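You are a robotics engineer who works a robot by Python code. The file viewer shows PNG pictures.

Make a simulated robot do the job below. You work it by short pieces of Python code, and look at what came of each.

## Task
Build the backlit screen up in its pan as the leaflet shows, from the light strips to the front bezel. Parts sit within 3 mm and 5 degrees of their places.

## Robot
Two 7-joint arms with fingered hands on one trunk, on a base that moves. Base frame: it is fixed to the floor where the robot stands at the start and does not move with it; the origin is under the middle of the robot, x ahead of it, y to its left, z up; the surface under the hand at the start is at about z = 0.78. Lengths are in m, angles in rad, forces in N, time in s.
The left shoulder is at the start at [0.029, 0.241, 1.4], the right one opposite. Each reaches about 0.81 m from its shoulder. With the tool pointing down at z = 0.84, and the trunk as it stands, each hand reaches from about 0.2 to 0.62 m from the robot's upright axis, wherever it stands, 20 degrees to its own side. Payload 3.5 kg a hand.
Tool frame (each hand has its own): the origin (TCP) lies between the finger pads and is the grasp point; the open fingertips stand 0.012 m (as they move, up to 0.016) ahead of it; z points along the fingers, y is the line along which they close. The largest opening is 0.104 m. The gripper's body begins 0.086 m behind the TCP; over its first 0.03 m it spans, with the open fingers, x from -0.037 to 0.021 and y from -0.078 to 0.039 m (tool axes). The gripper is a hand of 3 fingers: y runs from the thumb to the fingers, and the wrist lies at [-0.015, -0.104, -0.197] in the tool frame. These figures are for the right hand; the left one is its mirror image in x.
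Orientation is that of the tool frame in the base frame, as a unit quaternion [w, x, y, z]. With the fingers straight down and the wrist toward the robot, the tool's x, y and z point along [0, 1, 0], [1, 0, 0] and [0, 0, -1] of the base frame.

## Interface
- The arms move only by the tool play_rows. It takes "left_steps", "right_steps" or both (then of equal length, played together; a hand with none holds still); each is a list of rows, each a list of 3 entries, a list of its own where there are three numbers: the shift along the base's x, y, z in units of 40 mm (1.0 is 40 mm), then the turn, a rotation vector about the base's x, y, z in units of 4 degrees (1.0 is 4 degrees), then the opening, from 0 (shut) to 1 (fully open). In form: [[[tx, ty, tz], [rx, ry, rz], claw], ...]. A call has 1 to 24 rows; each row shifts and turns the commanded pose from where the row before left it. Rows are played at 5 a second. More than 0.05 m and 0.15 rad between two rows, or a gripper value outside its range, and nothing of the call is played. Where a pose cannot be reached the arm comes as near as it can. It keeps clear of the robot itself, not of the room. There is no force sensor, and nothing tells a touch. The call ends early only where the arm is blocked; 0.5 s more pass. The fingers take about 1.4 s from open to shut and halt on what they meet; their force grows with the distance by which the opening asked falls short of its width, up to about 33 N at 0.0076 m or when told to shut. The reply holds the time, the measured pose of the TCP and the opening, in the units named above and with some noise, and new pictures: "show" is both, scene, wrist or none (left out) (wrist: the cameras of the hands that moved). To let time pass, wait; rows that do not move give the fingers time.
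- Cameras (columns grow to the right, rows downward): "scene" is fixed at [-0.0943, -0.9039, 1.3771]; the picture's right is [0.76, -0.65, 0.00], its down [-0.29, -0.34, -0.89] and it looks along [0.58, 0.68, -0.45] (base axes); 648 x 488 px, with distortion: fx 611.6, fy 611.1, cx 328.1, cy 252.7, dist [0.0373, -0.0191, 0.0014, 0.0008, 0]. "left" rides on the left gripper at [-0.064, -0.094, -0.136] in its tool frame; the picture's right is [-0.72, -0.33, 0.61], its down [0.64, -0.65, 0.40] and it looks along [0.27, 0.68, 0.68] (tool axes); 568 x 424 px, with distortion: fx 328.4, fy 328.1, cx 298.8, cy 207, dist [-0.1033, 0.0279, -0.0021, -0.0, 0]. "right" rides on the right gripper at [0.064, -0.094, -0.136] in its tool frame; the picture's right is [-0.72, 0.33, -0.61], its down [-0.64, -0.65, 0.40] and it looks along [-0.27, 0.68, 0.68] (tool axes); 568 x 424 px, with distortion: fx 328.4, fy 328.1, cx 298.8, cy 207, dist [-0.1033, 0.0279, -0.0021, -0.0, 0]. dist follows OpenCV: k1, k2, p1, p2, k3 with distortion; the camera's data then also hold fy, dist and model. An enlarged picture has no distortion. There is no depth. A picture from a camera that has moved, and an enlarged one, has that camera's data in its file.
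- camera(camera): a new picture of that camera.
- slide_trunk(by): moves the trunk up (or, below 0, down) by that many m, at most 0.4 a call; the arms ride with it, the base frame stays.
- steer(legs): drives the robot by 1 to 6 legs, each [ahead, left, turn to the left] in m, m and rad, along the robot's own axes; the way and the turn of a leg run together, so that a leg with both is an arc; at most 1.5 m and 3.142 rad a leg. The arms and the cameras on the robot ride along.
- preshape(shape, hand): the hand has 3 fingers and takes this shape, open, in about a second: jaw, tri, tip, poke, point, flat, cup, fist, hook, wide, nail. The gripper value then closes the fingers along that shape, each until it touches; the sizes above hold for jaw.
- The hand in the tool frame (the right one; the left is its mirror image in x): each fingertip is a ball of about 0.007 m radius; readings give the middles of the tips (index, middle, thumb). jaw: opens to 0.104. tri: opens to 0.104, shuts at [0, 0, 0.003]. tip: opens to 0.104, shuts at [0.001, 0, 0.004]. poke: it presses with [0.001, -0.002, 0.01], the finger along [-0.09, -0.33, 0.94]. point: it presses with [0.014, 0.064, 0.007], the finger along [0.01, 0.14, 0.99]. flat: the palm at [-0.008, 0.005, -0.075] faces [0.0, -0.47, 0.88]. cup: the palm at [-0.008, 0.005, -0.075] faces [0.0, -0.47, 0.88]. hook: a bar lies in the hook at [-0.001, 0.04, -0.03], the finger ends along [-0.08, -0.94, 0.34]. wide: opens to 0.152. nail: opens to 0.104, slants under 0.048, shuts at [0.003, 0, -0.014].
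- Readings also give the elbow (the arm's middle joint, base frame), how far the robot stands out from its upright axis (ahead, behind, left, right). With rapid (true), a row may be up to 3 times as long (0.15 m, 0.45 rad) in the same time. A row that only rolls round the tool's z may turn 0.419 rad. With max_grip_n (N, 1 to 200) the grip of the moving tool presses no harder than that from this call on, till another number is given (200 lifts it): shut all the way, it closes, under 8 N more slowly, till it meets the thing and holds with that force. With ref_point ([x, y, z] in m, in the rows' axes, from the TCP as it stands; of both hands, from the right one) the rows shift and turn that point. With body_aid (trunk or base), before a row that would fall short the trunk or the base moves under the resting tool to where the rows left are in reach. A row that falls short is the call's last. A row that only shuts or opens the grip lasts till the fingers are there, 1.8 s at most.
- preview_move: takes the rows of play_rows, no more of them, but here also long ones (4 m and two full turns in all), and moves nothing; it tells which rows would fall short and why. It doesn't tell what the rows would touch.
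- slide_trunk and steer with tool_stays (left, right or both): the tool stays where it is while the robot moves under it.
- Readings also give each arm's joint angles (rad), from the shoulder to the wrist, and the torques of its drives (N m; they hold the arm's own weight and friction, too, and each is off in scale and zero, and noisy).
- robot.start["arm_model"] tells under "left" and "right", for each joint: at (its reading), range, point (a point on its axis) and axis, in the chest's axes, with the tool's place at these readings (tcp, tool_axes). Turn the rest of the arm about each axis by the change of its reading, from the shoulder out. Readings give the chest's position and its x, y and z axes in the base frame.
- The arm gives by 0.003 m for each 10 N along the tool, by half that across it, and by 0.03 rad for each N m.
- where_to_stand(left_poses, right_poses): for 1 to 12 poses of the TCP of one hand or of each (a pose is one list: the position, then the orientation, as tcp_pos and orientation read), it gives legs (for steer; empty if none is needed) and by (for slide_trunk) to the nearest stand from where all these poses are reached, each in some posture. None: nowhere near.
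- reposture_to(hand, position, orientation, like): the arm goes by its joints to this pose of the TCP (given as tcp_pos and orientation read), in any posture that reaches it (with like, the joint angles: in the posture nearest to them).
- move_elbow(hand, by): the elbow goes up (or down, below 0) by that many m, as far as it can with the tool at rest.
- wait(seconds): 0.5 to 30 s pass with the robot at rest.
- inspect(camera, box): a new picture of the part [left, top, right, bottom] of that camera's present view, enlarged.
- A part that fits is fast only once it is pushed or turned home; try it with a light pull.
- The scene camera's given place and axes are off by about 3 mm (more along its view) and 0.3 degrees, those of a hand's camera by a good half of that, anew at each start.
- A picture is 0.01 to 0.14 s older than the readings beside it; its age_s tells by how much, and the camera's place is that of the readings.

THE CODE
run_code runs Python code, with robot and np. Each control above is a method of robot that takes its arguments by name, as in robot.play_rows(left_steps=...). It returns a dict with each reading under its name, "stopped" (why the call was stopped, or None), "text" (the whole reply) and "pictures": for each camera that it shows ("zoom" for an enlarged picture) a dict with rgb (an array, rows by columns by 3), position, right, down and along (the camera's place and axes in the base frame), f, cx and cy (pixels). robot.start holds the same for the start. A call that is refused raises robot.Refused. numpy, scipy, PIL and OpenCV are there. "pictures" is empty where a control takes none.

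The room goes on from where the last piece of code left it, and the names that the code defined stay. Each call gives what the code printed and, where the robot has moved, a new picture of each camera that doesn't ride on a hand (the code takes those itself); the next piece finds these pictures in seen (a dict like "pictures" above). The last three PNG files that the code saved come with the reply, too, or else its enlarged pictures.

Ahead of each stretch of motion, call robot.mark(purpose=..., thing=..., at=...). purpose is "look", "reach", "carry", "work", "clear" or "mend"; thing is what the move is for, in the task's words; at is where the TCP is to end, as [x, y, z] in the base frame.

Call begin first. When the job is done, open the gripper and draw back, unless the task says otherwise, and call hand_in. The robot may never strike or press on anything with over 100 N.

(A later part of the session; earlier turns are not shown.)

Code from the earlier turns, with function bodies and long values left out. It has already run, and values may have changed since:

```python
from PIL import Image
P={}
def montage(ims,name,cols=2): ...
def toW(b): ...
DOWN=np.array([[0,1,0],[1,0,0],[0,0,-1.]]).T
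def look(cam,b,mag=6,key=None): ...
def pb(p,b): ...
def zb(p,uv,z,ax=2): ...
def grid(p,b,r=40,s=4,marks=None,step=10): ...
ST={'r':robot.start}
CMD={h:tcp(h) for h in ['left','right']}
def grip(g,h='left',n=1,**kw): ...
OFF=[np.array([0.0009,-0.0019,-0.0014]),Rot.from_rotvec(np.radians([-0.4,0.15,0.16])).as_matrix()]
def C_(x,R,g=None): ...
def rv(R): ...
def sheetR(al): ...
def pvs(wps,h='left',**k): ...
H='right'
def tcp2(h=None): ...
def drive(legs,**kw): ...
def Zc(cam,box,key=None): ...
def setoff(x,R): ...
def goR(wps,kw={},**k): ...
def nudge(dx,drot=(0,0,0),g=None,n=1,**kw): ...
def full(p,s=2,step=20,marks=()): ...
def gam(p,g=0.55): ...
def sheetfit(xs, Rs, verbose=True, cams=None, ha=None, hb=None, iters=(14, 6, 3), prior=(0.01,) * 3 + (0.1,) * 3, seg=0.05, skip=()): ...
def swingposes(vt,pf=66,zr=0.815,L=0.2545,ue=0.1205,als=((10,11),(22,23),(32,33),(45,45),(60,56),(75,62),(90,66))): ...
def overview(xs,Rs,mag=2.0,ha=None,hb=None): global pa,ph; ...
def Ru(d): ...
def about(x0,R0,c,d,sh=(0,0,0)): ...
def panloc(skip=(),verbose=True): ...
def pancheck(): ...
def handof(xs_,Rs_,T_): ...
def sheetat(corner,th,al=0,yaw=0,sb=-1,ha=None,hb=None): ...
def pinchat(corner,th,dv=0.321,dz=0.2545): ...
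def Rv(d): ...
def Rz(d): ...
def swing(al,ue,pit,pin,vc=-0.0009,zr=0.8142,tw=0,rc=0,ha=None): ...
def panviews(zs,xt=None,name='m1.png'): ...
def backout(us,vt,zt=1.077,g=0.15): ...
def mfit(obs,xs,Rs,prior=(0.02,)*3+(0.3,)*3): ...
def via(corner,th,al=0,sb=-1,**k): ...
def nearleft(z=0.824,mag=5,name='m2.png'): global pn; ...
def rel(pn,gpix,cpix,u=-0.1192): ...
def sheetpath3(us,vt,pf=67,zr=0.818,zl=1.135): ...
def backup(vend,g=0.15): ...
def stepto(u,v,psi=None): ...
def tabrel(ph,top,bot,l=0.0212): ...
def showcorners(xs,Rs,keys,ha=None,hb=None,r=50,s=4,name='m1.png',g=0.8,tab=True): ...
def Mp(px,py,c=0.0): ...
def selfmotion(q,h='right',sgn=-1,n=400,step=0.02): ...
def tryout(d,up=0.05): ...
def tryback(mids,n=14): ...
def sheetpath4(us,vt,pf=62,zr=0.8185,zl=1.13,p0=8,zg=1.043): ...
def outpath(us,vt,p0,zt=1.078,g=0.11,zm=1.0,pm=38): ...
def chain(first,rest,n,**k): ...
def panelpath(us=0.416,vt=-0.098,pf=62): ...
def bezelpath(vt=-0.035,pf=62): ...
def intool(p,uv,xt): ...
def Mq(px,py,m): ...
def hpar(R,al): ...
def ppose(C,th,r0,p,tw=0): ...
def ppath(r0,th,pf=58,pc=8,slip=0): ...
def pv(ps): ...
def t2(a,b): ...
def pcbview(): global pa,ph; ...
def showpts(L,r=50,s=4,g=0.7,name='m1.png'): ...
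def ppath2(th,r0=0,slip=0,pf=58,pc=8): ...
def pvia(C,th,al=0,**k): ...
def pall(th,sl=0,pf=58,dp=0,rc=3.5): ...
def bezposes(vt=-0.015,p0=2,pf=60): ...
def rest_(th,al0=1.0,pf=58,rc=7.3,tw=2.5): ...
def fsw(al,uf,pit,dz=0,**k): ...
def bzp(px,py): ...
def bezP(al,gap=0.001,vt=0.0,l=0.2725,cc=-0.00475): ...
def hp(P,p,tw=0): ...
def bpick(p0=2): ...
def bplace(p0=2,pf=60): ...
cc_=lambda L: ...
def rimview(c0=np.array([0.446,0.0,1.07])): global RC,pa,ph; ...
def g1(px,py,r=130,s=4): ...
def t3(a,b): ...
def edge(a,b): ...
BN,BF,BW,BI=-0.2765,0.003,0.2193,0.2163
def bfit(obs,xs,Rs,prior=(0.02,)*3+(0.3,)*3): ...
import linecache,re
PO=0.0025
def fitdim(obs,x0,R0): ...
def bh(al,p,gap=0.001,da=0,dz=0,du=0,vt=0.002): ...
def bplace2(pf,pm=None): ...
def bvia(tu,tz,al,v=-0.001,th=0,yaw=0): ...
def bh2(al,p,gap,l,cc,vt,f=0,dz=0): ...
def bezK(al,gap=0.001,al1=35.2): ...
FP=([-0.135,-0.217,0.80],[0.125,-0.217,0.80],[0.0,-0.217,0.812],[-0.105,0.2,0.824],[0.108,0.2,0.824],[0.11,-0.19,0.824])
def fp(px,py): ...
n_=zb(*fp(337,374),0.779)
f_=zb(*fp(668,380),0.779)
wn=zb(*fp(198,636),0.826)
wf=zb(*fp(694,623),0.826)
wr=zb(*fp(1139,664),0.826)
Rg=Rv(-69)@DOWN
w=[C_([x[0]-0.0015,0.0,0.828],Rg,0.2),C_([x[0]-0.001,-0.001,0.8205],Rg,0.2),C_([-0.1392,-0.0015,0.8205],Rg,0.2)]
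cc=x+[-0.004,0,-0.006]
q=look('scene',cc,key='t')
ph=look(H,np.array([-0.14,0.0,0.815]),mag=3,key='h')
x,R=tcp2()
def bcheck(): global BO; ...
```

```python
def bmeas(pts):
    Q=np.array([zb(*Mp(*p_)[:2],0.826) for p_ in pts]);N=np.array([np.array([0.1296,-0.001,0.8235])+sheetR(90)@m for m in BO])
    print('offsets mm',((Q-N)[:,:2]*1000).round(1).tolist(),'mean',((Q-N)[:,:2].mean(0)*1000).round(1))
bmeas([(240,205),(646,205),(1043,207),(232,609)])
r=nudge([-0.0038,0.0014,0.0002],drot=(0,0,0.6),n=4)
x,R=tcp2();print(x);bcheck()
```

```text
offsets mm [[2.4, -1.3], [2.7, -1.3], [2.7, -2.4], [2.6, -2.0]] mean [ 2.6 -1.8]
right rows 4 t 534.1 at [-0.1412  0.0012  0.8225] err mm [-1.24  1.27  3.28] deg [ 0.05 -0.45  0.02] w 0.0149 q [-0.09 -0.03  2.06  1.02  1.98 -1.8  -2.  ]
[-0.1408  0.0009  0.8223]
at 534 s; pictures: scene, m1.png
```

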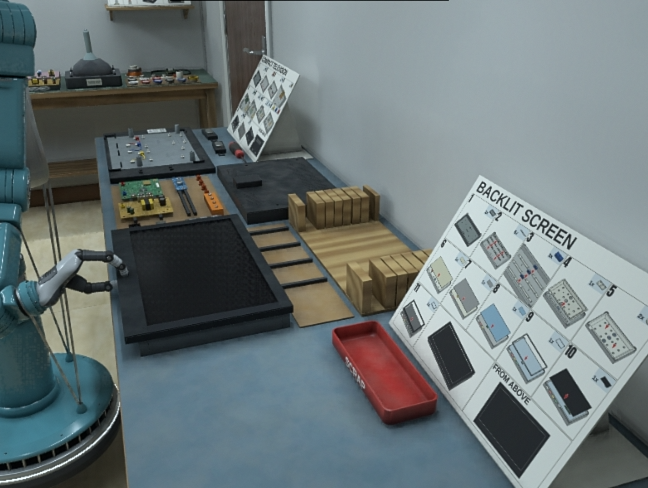

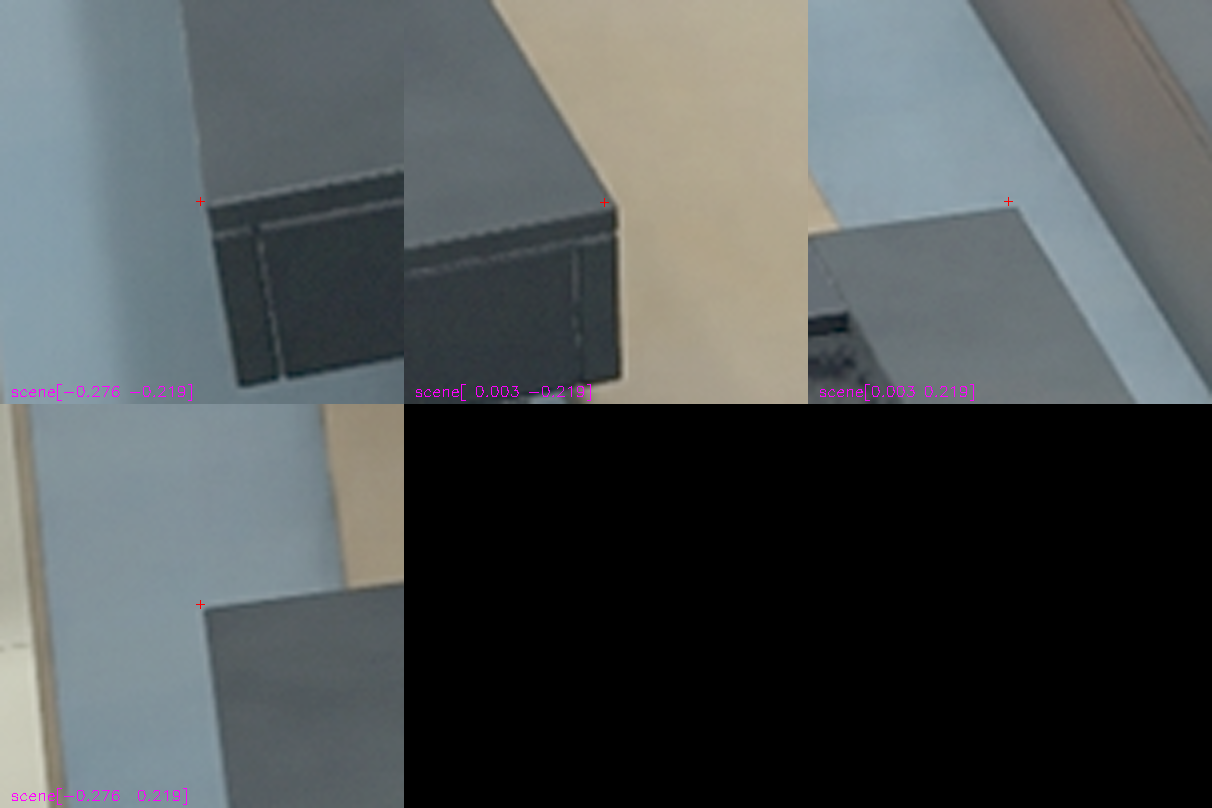

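```python
bmeas([(207,208),(616,205),(1018,207),(204,610)])
r=nudge([0.0,0.0019,0.0],drot=(0,0,1.2),n=3)
x,R=tcp2();print(x);bcheck()
```

```text
offsets mm [[0.3, -0.9], [0.7, -0.6], [0.5, -1.6], [0.2, -1.4]] mean [ 0.4 -1.1]
right rows 3 t 535.0 at [-0.1414  0.0028  0.8209] err mm [-1.47  0.97  1.67] deg [-0.03 -0.56 -0.48] w 0.0148 q [-0.1  -0.02  2.05  1.01  1.98 -1.82 -2.  ]
[-0.1418  0.003   0.8216]
at 535 s; pictures: scene, m1.png
```

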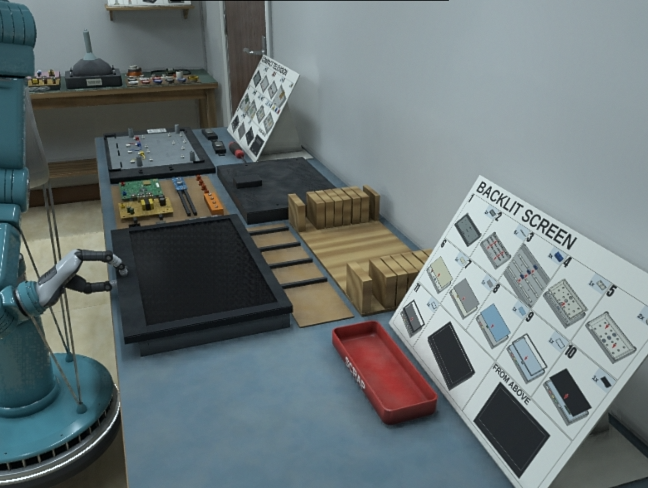

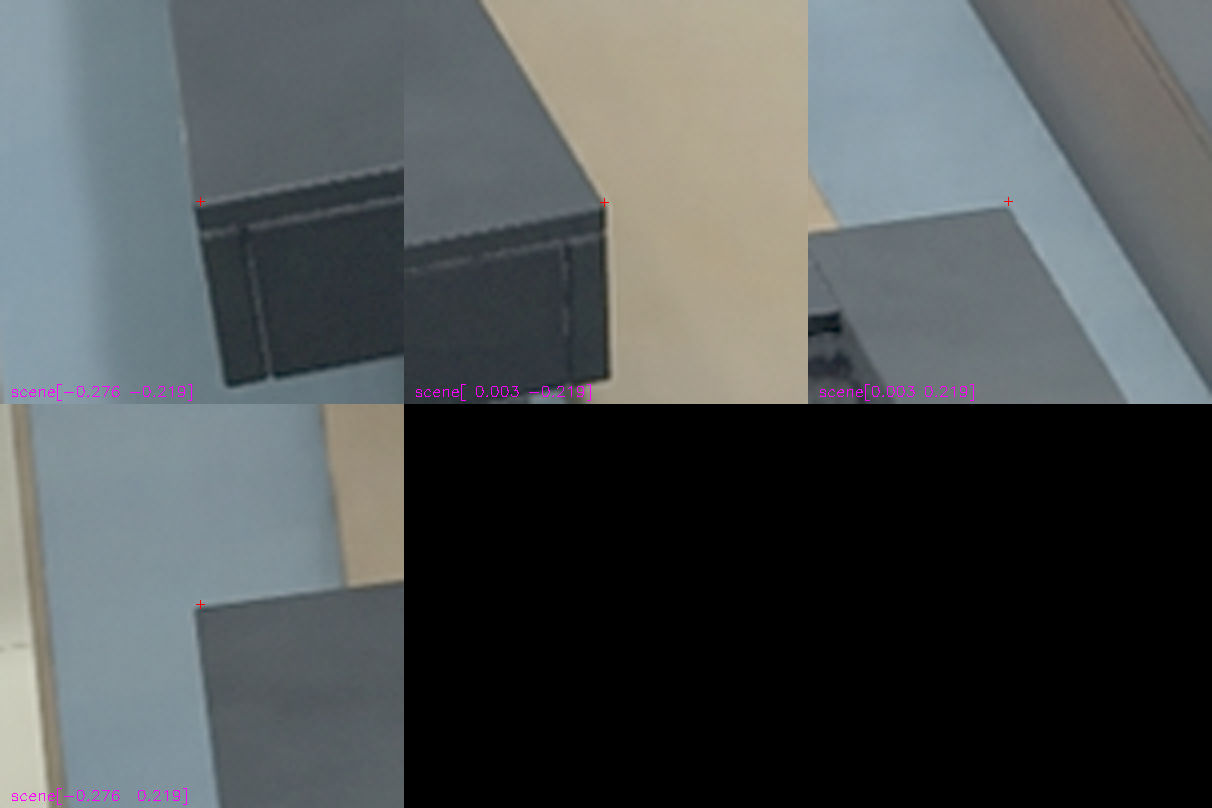

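```python
bmeas([(195,208),(604,204),(1009,206),(195,608)])
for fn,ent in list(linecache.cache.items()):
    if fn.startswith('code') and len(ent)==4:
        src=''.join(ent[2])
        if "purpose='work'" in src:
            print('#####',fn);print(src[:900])
```

```text
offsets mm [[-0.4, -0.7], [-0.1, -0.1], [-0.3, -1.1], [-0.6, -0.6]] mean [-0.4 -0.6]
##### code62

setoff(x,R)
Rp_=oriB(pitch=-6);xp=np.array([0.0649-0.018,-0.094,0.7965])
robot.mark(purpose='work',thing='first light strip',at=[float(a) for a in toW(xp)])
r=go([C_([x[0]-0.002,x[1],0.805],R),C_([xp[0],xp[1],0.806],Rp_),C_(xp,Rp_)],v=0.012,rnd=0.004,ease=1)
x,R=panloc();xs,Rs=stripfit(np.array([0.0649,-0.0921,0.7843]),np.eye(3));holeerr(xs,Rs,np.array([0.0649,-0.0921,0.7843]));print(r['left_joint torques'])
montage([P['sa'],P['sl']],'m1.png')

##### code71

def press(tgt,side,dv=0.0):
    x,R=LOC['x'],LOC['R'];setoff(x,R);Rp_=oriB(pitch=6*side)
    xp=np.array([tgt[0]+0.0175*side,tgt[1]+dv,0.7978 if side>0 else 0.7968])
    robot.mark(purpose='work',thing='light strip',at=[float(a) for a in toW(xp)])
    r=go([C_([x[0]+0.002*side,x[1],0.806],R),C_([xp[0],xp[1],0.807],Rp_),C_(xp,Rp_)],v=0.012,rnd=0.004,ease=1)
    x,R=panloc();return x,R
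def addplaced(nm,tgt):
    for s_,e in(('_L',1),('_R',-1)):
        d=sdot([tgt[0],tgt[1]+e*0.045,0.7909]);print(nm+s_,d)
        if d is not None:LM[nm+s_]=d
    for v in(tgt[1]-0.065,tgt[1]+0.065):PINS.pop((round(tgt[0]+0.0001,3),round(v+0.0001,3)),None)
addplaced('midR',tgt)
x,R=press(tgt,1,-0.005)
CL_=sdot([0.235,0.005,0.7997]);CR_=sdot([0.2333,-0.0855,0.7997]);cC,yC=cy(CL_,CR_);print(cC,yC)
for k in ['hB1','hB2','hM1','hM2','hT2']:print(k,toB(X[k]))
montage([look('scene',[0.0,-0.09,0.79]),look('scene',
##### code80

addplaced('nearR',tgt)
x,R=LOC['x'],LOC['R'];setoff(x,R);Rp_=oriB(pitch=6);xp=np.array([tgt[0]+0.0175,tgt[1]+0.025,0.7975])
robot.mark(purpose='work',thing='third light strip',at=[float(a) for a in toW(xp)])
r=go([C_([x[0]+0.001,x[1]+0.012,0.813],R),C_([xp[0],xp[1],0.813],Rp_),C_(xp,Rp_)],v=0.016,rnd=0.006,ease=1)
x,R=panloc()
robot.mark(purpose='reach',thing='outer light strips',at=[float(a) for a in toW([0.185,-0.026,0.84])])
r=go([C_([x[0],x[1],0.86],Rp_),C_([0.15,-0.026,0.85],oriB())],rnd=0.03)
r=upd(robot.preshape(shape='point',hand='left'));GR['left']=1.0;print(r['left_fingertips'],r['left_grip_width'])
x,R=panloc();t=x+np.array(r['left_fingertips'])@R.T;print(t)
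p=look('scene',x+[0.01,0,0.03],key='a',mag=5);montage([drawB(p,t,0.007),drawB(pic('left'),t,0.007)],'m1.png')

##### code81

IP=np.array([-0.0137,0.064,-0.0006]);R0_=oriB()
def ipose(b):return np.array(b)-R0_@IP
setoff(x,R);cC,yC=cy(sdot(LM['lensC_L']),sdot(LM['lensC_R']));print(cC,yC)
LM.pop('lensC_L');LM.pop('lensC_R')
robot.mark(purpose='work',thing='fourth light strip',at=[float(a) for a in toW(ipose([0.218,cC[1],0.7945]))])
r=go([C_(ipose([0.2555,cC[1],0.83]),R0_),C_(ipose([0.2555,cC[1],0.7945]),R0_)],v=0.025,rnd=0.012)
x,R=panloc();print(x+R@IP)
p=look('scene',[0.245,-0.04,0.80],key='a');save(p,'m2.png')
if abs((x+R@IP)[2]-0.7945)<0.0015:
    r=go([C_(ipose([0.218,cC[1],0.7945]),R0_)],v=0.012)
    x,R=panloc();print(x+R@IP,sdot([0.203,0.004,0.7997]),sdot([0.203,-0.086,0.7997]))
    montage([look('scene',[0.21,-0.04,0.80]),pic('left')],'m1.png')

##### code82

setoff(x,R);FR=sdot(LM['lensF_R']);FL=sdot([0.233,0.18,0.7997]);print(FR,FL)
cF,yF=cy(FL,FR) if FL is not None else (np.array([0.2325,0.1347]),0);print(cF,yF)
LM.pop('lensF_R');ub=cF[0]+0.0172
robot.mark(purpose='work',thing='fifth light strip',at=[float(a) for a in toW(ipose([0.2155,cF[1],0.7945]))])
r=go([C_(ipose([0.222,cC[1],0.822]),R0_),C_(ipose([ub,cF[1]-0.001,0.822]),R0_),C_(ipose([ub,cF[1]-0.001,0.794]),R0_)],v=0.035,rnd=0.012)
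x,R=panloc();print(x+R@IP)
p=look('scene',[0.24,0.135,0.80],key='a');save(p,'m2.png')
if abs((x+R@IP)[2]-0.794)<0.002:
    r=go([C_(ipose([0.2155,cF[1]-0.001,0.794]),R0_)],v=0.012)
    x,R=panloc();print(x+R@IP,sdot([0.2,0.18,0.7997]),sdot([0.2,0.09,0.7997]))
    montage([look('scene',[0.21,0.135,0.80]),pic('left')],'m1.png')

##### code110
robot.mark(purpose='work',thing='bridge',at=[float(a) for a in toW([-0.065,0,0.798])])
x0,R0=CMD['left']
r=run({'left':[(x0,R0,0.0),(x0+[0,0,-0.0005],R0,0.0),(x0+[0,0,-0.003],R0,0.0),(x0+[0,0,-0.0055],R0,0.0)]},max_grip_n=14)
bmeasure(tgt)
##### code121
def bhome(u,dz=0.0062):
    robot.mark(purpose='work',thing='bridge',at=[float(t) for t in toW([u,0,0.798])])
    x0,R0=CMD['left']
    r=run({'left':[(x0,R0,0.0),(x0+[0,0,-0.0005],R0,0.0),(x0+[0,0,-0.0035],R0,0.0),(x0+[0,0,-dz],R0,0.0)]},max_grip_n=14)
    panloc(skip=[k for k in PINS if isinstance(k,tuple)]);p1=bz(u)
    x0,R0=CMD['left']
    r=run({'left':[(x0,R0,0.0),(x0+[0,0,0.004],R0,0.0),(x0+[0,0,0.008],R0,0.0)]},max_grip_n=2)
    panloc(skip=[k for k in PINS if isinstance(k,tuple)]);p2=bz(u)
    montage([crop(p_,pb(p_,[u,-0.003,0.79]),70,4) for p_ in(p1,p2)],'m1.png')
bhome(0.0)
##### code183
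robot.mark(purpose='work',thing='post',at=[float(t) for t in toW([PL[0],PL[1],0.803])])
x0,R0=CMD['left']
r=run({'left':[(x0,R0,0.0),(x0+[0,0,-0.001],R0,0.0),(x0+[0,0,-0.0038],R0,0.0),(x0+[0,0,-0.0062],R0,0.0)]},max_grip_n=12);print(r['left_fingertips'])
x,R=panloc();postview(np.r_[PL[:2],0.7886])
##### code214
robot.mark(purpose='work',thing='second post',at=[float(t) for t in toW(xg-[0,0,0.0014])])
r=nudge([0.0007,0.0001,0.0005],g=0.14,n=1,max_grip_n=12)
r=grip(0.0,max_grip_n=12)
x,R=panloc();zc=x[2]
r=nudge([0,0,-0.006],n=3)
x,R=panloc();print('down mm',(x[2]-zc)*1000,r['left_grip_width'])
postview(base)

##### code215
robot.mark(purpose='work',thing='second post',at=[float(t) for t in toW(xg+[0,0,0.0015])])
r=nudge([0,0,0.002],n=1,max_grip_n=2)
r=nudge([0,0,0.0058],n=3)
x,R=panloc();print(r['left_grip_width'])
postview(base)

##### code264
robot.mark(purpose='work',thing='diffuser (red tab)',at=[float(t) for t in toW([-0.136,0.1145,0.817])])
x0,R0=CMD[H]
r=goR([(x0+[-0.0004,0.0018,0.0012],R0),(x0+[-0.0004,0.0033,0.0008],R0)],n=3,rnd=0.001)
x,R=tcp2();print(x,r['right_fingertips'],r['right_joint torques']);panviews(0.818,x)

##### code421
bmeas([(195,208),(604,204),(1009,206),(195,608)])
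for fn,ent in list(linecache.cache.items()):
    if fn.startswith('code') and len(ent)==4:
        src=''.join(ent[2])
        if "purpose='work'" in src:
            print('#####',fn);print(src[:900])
at 535 s; pictures: none, as the robot has not moved
```

```python
x,R=tcp2();setoff(x,R);x0,R0=CMD[H]
ZT=0.826+0.0105+0.001
def topress(u):return C_([u,-0.001,ZT+0.008],Rv(-1)@DOWN,0.0)
w=[(x0+[-0.018,0,0.0],R0,0.2),(x0+[-0.02,0,0.045],Rv(-60)@DOWN,0.15),C_([-0.04,-0.001,0.91],Rv(-25)@DOWN,0.03),C_([0.10,-0.001,0.875],Rv(-3)@DOWN,0.0),topress(0.1238)]
rest=[C_([0.1238,-0.001,0.828],Rv(-1)@DOWN),C_([0.11,-0.001,0.86],Rv(-1)@DOWN),C_([-0.11,-0.001,0.86],Rv(-1)@DOWN),C_([-0.123,-0.001,0.828],Rv(-1)@DOWN),C_([-0.15,0,0.865],Rv(-30)@DOWN),C_([-0.168,0,0.84],Rv(-60)@DOWN),C_([-0.143,0,0.82],Rv(-66)@DOWN)]
print(chain(w,rest,n=16))
```

```text
every row is in reach
at 535 s; pictures: scene
```

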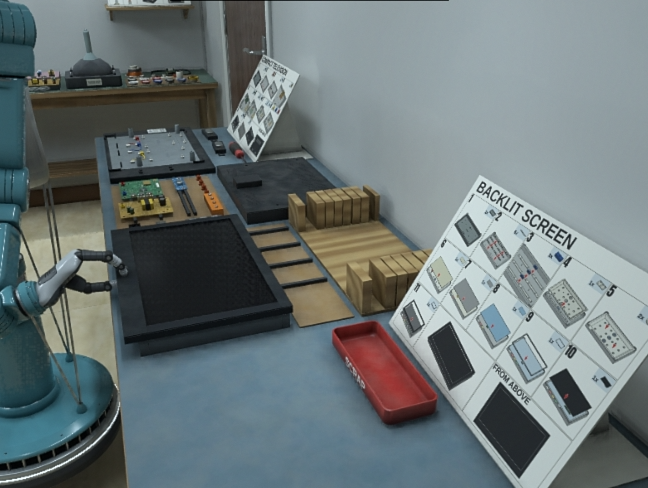

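```python
robot.mark(purpose='work',thing='front bezel',at=list(toW([0.1238,-0.001,0.831])))
r=grip(0.2,h=H,max_grip_n=200)
r=goR([(x0+[-0.019,0,0.0],R0,0.2)],v=0.01,ease=1.5)
r=goR(w[1:],v=0.032,w=0.11,rnd=0.02,ease=2.5)
x,R=tcp2();print(x,rv(R@DOWN.T),[x+R@t for t in ST['r']['right_fingertips']],ST['r']['right_joint torques'])
cc=x+[0,0,-0.012];q=look('scene',cc,key='t');Image.fromarray(grid(gam(q,0.6),cc,110,4,marks=[pb(q,np.array([u_,-0.001,0.826])) for u_ in(0.111,0.1238,0.1322)],step=20)).save('m2.png')
bcheck()
```

```text
right rows 1 t 536.1 at [-0.141   0.0041  0.8201] err mm [-1.07  2.27  0.9 ] deg [ 0.07 -0.46 -0.28] w 0.0193 q [-0.1  -0.03  2.05  1.02  1.98 -1.82 -2.  ]
right rows 4 t 537.2 at [-0.1614  0.0046  0.8207] err mm [-2.39  2.7   1.55] deg [-0.   -0.42 -0.24] w 0.0209 q [-0.13 -0.03  2.06  0.99  1.99 -1.85 -2.01]
right rows 16 t 541.2 at [0.1252 0.0003 0.8452] err mm [-0.37  2.41  2.14] deg [ 0.13 -0.09  0.01] w 0.0001 q [ 0.42  0.3   1.36  1.56  0.27 -1.51 -0.9 ]
[ 0.1248 -0.0002  0.8451] [ 0.16 -0.53  0.49] [array([0.1276, 0.0066, 0.8411]), array([ 0.1277, -0.009 ,  0.8421]), array([ 0.1249, -0.0001,  0.8443])] [5.53, 7.89, -1.35, 4.95, 0.58, 0.32, 0.02]
at 541 s; pictures: scene, m2.png, m1.png
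```

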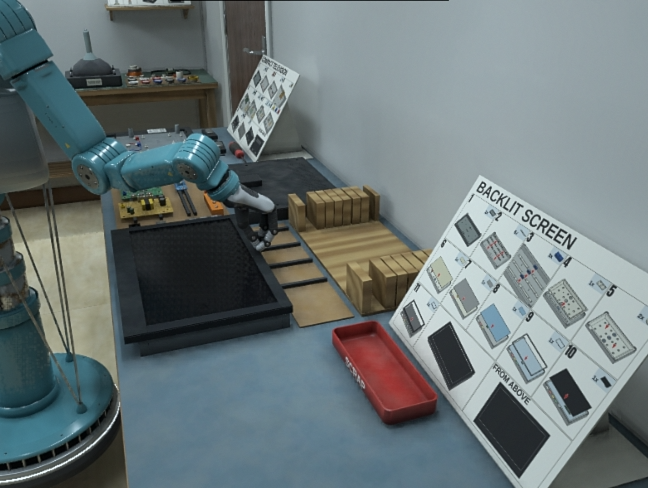

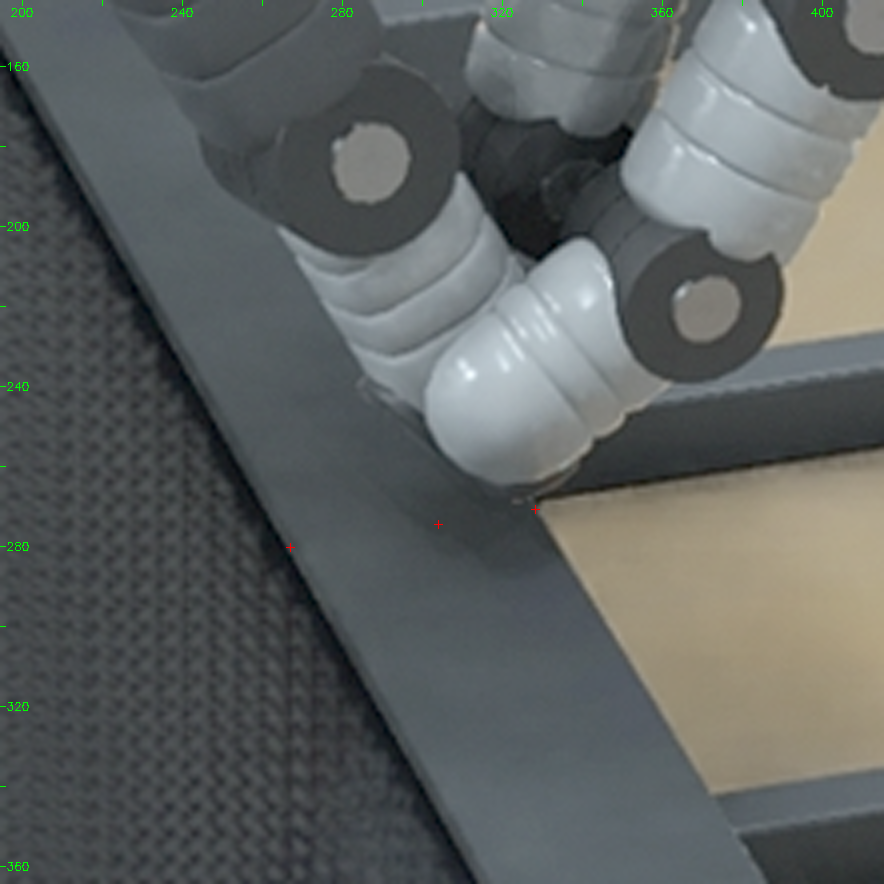

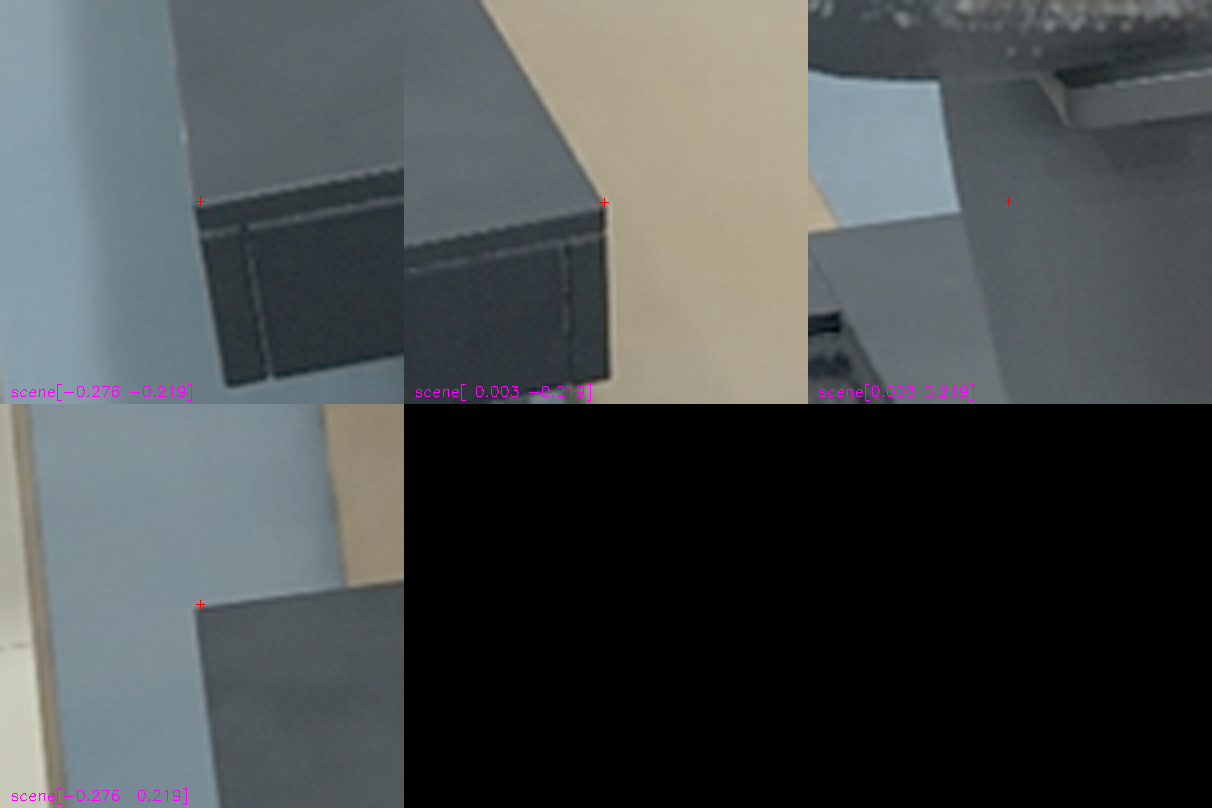

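```python
x,R=tcp2();setoff(x,R);t0_=np.array(ST['r']['right_joint torques'])
r=goR([C_(x+[-0.0045,0,-0.005],R,0.0),C_(x+[-0.0045,0,-0.0155],R,0.0)],n=6,rnd=0.002,ease=2)
x,R=tcp2();print(x,[x+R@t for t in ST['r']['right_fingertips']],np.array(ST['r']['right_joint torques'])-t0_)
cc=x+[0,0,-0.006];q=look('scene',cc,key='t');Image.fromarray(grid(gam(q,0.6),cc,110,4,marks=[pb(q,np.array([u_,-0.001,0.826])) for u_ in(0.111,0.1238,0.1322)],step=20)).save('m2.png')
bcheck()
```

```text
right rows 6 t 542.5 at [ 0.121  -0.0008  0.8389] err mm [-0.13  1.37 11.3 ] deg [-0.02 -0.97 -0.1 ] w 0.0001 q [ 0.4   0.28  1.38  1.56  0.29 -1.48 -0.92]
[ 0.1212 -0.0008  0.8384] [array([0.124 , 0.006 , 0.8345]), array([ 0.1241, -0.0096,  0.8355]), array([ 0.1215, -0.002 ,  0.8376])] [-5.5  -5.31  1.47 -4.5  -2.03 -0.91 -0.3 ]
at 543 s; pictures: scene, m2.png, m1.png
```

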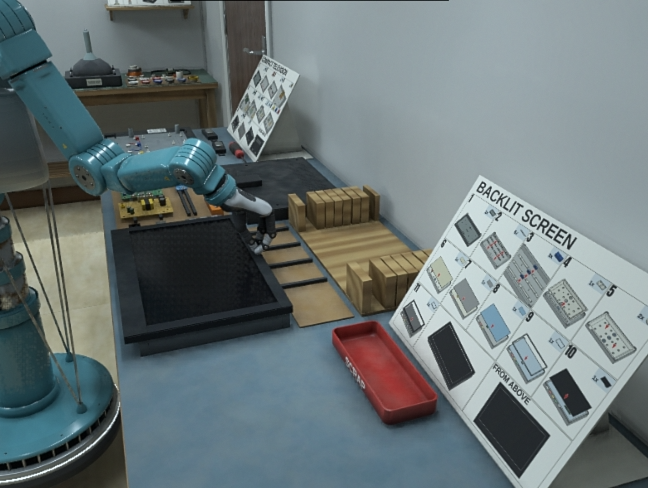

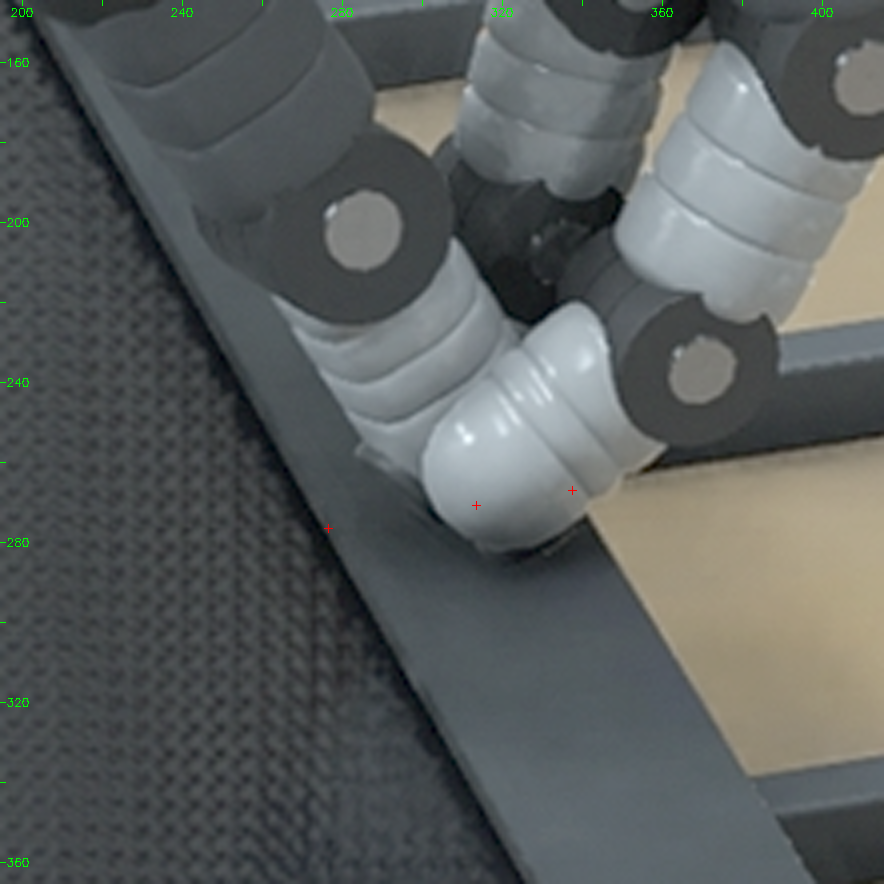

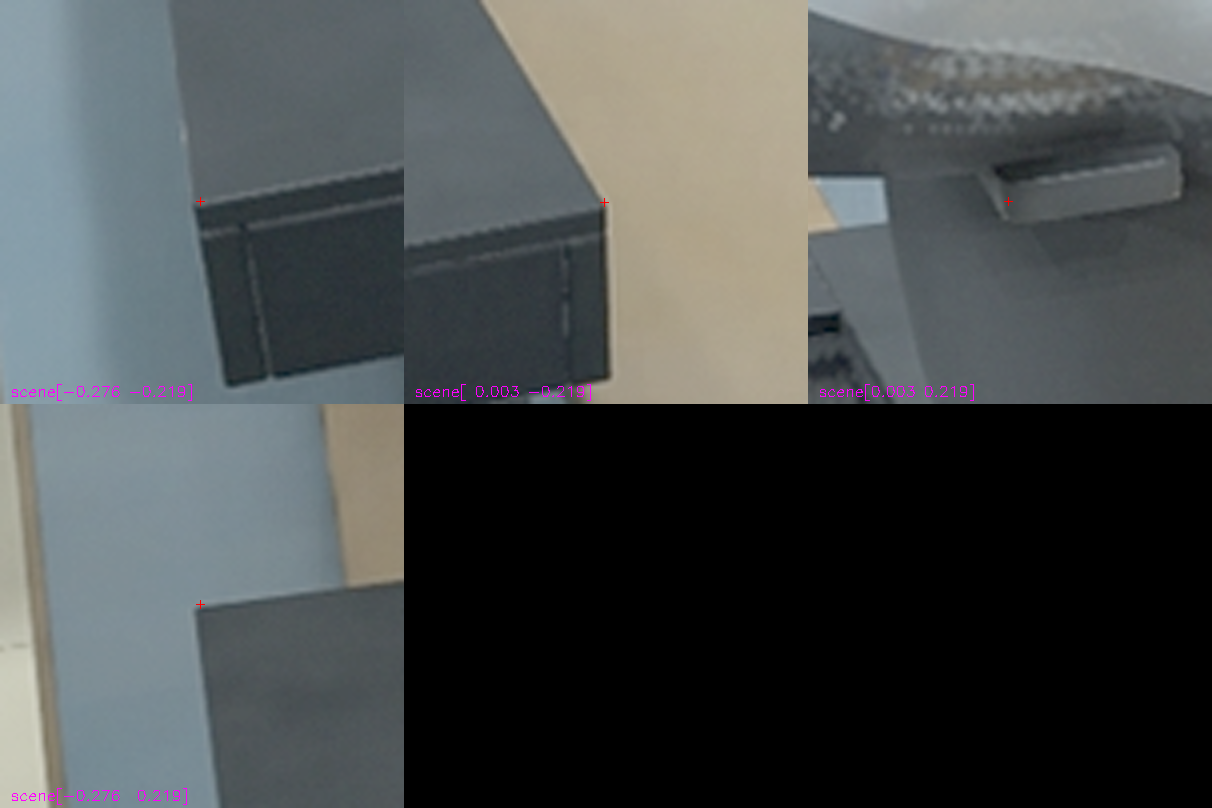

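```python
xc,Rc=CMD[H]
robot.mark(purpose='work',thing='front bezel',at=list(toW([-0.122,-0.001,0.838])))
w=[(xc+[0,0,0.022],Rc,0.0),(np.array([0.06,xc[1],xc[2]+0.036]),Rc,0.0),(np.array([-0.07,xc[1],xc[2]+0.036]),Rc,0.0),(np.array([-0.1225,xc[1],xc[2]+0.026]),Rc,0.0),(np.array([-0.1225,xc[1],xc[2]+0.016]),Rc,0.0)]
print(pvs(w,h=H,v=0.028,rnd=0.012))
r=goR(w,v=0.028,rnd=0.012,ease=3)
x,R=tcp2();t0_=np.array(ST['r']['right_joint torques']);print([x+R@t for t in ST['r']['right_fingertips']])
setoff(x,R)
r=goR([C_([-0.1225,x[1],0.8295],R,0.0)],n=6,ease=2)
x,R=tcp2();print(x,[x+R@t for t in ST['r']['right_fingertips']],np.array(ST['r']['right_joint torques'])-t0_)
cc=x+[0,0,-0.006];q=look('scene',cc,key='t');Image.fromarray(grid(gam(q,0.6),cc,110,4,marks=[pb(q,np.array([u_,-0.001,0.826])) for u_ in(-0.111,-0.1264,-0.147)],step=20)).save('m2.png')
bcheck()
```

```text
(12, 'every row is in reach')
Traceback (most recent call last):
  File "code229", line 3, in goR
    def goR(wps,kw={},**k):return run({H:plan(H,wps,**k)},**kw)
                                  ~~~^^^^^^^^^^^^^^^^^^^^^^^^^^
  File "code24", line 41, in run
    x,R=tcp(h);print(h,'rows',n,'t',r['time'],'at',x,'err mm',((x-CMD[h][0])*1000).round(2),'deg',np.degrees(Rot.from_matrix(R@CMD[h][1].T).as_rotvec()).round(2),'w',r[h+'_grip_width'],'q',np.round(r[h+'_joint angles'],2))
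        ~~~^^^
  File "code222", line 5, in tcp
    def tcp(h='left'):return toolof(pic(h))
                             ~~~~~~^^^^^^^^
  File "code222", line 4, in toolof
    U_,_,V_=np.linalg.svd(Rc(p).T@M_);R=U_@V_;return toB(p['position']-R@C0),B.T@R
                          ~~^^^
TypeError: 'numpy.ndarray' object is not callable
at 545 s; pictures: scene
```

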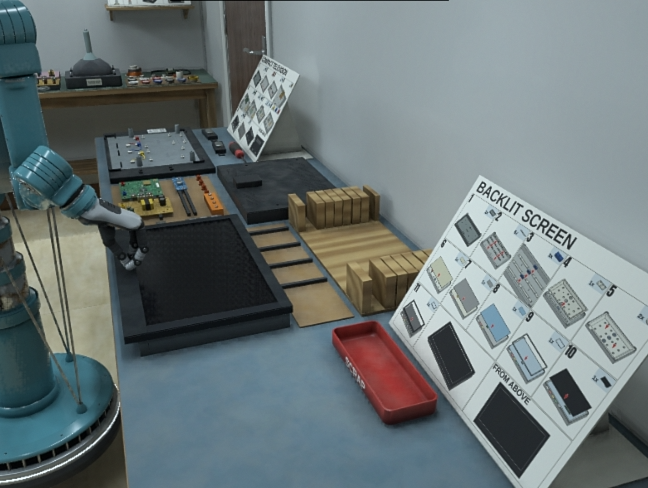

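```python
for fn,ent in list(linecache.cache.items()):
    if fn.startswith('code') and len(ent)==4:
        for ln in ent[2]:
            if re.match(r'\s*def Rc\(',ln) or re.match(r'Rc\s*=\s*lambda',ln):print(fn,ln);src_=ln
```

```text
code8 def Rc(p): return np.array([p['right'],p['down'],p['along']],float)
at 545 s; pictures: none, as the robot has not moved
```

```python
exec(src_)
x,R=tcp2();t0_=np.array(ST['r']['right_joint torques']);print(x,[x+R@t for t in ST['r']['right_fingertips']])
setoff(x,R)
r=goR([C_([-0.1225,x[1],0.8295],R,0.0)],n=6,ease=2)
x,R=tcp2();print(x,[x+R@t for t in ST['r']['right_fingertips']],np.array(ST['r']['right_joint torques'])-t0_)
cc=x+[0,0,-0.006];q=look('scene',cc,key='t');Image.fromarray(grid(gam(q,0.6),cc,110,4,marks=[pb(q,np.array([u_,-0.001,0.826])) for u_ in(-0.111,-0.1264,-0.147)],step=20)).save('m2.png')
bcheck()
```

```text
[-0.1257 -0.0001  0.8457] [array([-0.1229,  0.0067,  0.8418]), array([-0.1228, -0.0089,  0.8427]), array([-0.1252, -0.0009,  0.8445])]
right rows 6 t 546.8 at [-0.1209  0.0002  0.8377] err mm [-1.63  2.34 10.38] deg [-0.06 -0.63 -0.03] w 0.0001 q [ 0.1  -0.03  1.87  2.04  0.69 -1.82 -1.16]
[-0.1211 -0.      0.8372] [array([-0.1198,  0.0072,  0.8345]), array([-0.1182, -0.0089,  0.8343]), array([-0.1216, -0.0009,  0.8358])] [-1.42 -3.6   0.34 -5.02 -1.76  0.18 -0.4 ]
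at 547 s; pictures: scene, m2.png, m1.png
```

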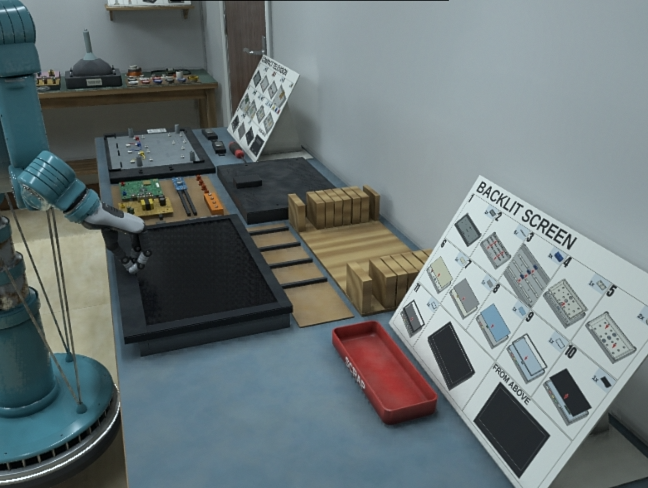

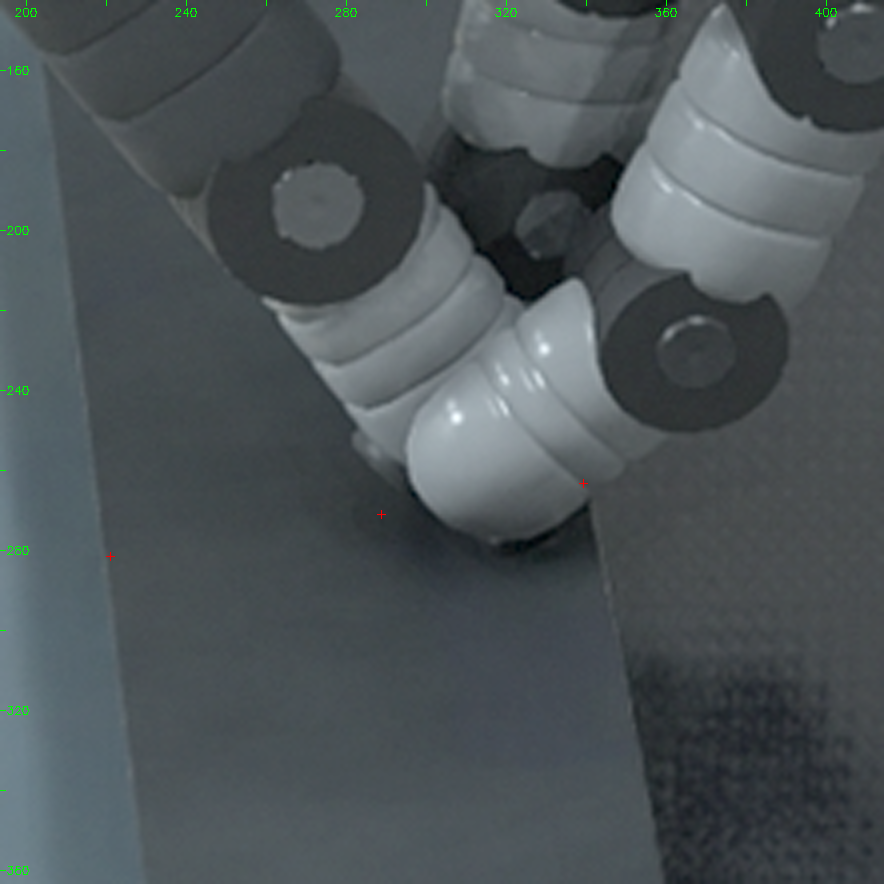

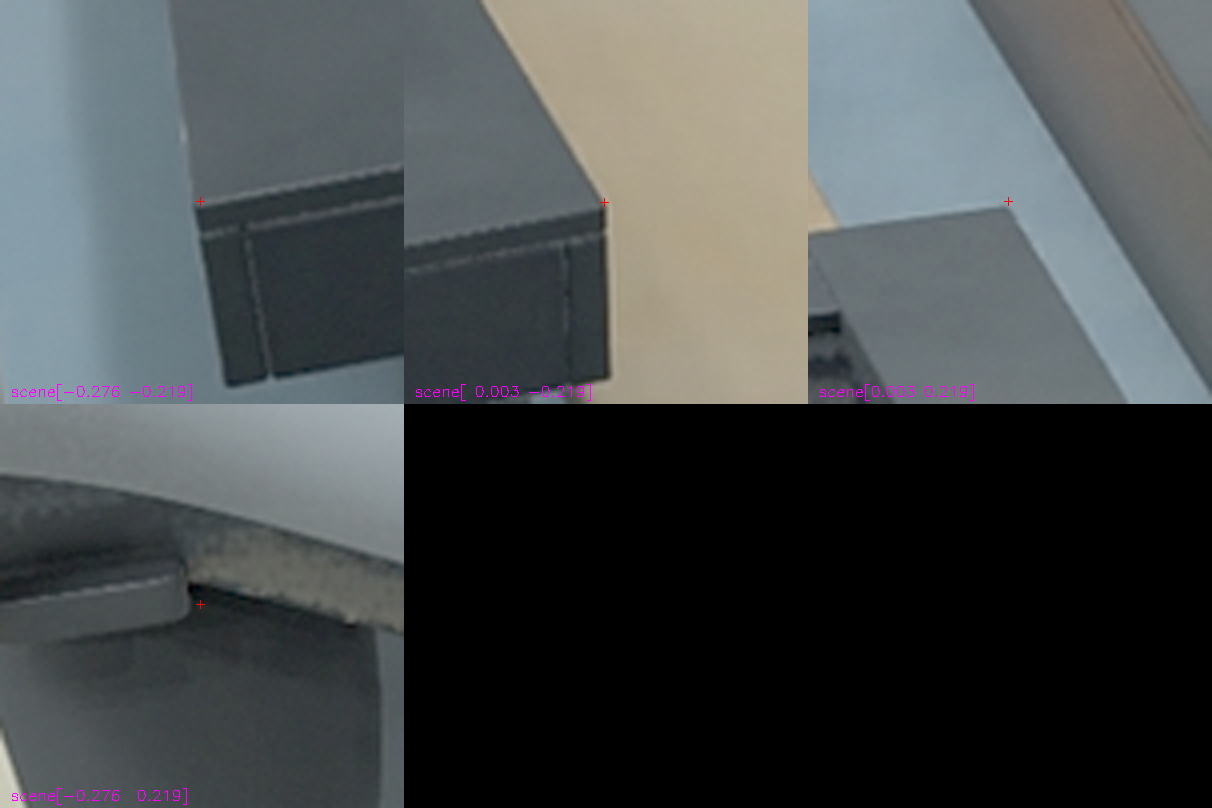

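```python
x0,R0=CMD[H];OFF[0]=np.array([-0.0015,0.002,0.0017]);OFF[1]=Rv(-0.3)
Rg=Rv(-68)@DOWN
w=[(x0+[0,0,0.024],R0,0.02),C_([-0.15,-0.035,0.868],Rv(-30)@DOWN,0.15),C_([-0.166,-0.068,0.845],Rv(-62)@DOWN,0.21),C_([-0.164,-0.0715,0.8208],Rg,0.21)]
print(chain(w,[C_([-0.142,-0.0715,0.8208],Rg),C_([-0.142,-0.0715,0.835],Rg),C_([-0.165,-0.0715,0.8208],Rg)],n=16))
robot.mark(purpose='work',thing='front bezel',at=list(toW([-0.1415,-0.0715,0.8205])))
r=goR(w,v=0.02,w=0.11,rnd=0.01,ease=2.5)
x,R=tcp2();print(x,rv(R@DOWN.T),[x+R@t for t in ST['r']['right_fingertips']])
ph=look(H,np.array([-0.14,-0.065,0.815]),mag=2.5,key='h');Image.fromarray(full(gam(ph,0.5),marks=[pb(ph,np.array([-0.1475,v_,0.8115])) for v_ in(-0.056,-0.0715,-0.0865)])).save('m3.png')
```

```text
every row is in reach
right rows 15 t 550.2 at [-0.1625 -0.0712  0.8209] err mm [0.01 2.35 1.76] deg [ 0.19 -0.68 -0.08] w 0.0218 q [-0.28  0.25  2.12  0.53  1.93 -1.88 -2.14]
[-0.163  -0.0711  0.8213] [  0.12 -68.38  -0.18] [array([-0.1535, -0.0647,  0.8369]), array([-0.1525, -0.0823,  0.8358]), array([-0.1671, -0.0723,  0.8026])]
at 550 s; pictures: scene, m3.png
```

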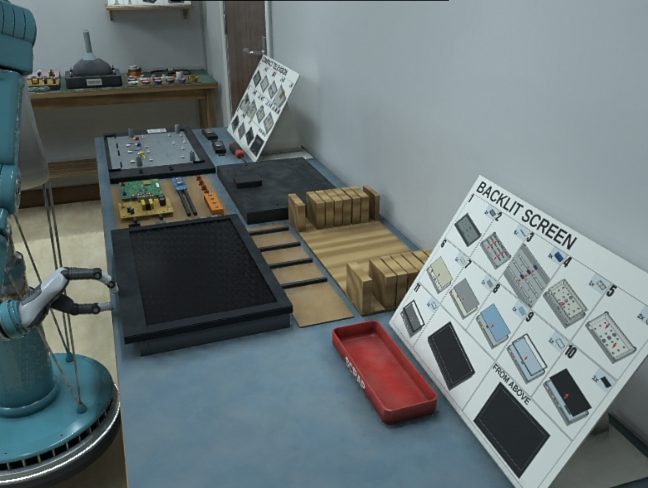

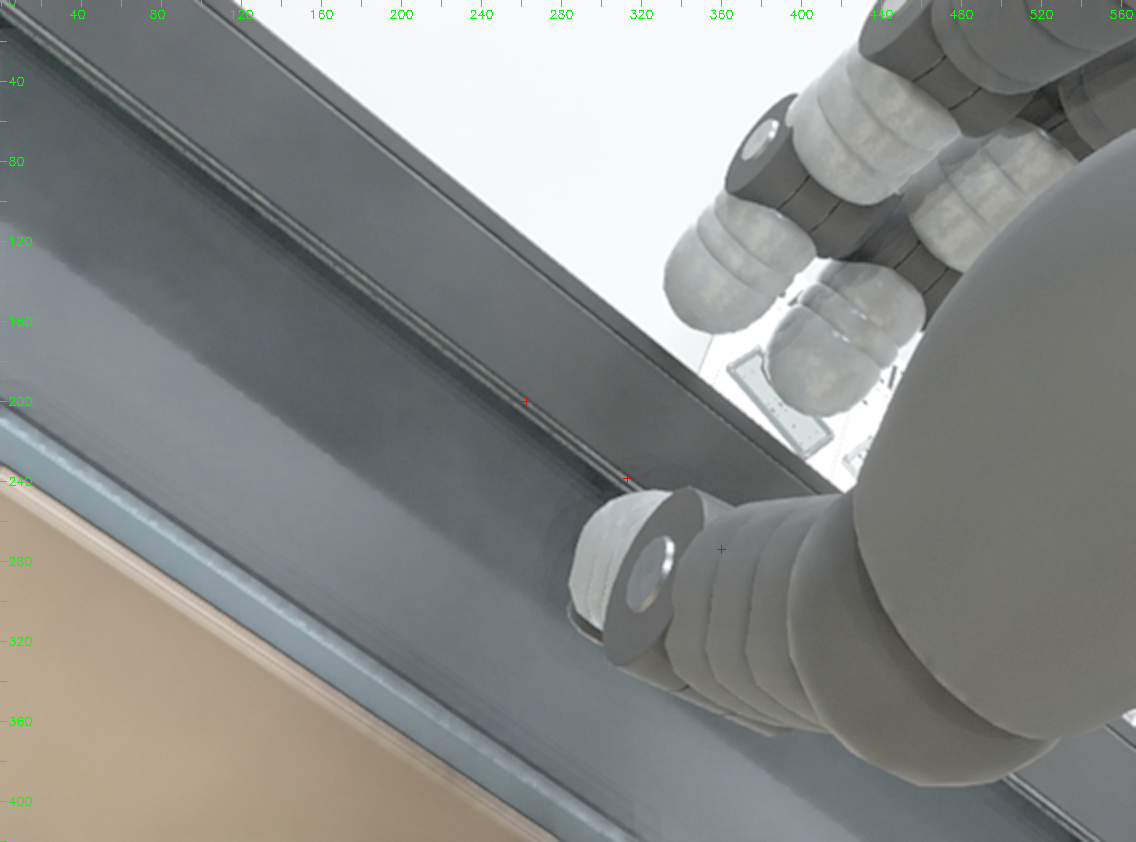

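```python
r=nudge([0.021,0,-0.0005],n=4)
r=grip(0.0,h=H,max_grip_n=4)
x,R=tcp2();print(x,[x+R@t for t in ST['r']['right_fingertips']])
def ncheck(key):
    ims=[]
    for m in([-0.135,-0.217,0.803],[0.125,-0.217,0.803],x+[-0.004,0,-0.006]):
        m=np.array(m);q=look('scene',m,key=(key,len(ims)));ims.append(grid(gam(q,0.5),m,70,3,marks=[pb(q,np.array(t)) for t in([-0.1473,-0.2205,0.8115],[-0.1264,-0.2155,0.779],[0.1323,-0.2205,0.8115],[0.128,-0.2155,0.779])],step=20))
    return ims
a_=ncheck('n0')
r=nudge([0,0,0.004],n=3)
x1,R1=tcp2();print(x1,[x1+R1@t for t in ST['r']['right_fingertips']])
montage(a_+ncheck('n1'),'m1.png',cols=3)
```

```text
right rows 4 t 551.3 at [-0.1424 -0.0718  0.82  ] err mm [-0.85  1.74  1.39] deg [ 0.2  -0.34 -0.01] w 0.0218 q [-0.24  0.25  2.1   0.59  1.91 -1.84 -2.12]
right rows 1 t 552.3 at [-0.1425 -0.0718  0.8203] err mm [-1.    1.7   1.73] deg [ 0.19 -0.42 -0.02] w 0.0138 q [-0.24  0.25  2.1   0.59  1.92 -1.84 -2.12]
[-0.1428 -0.0718  0.8205] [array([-0.1342, -0.0655,  0.8323]), array([-0.1335, -0.0831,  0.8327]), array([-0.145 , -0.0719,  0.8053])]
right rows 3 t 553.2 at [-0.1403 -0.0706  0.8238] err mm [1.2  2.86 1.25] deg [ 0.16 -0.55  0.11] w 0.0159 q [-0.23  0.24  2.1   0.63  1.92 -1.83 -2.09]
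[-0.1416 -0.0712  0.824 ] [array([-0.1348, -0.0656,  0.8339]), array([-0.1335, -0.0825,  0.8349]), array([-0.1448, -0.0717,  0.8076])]
at 553 s; pictures: scene, m1.png
```

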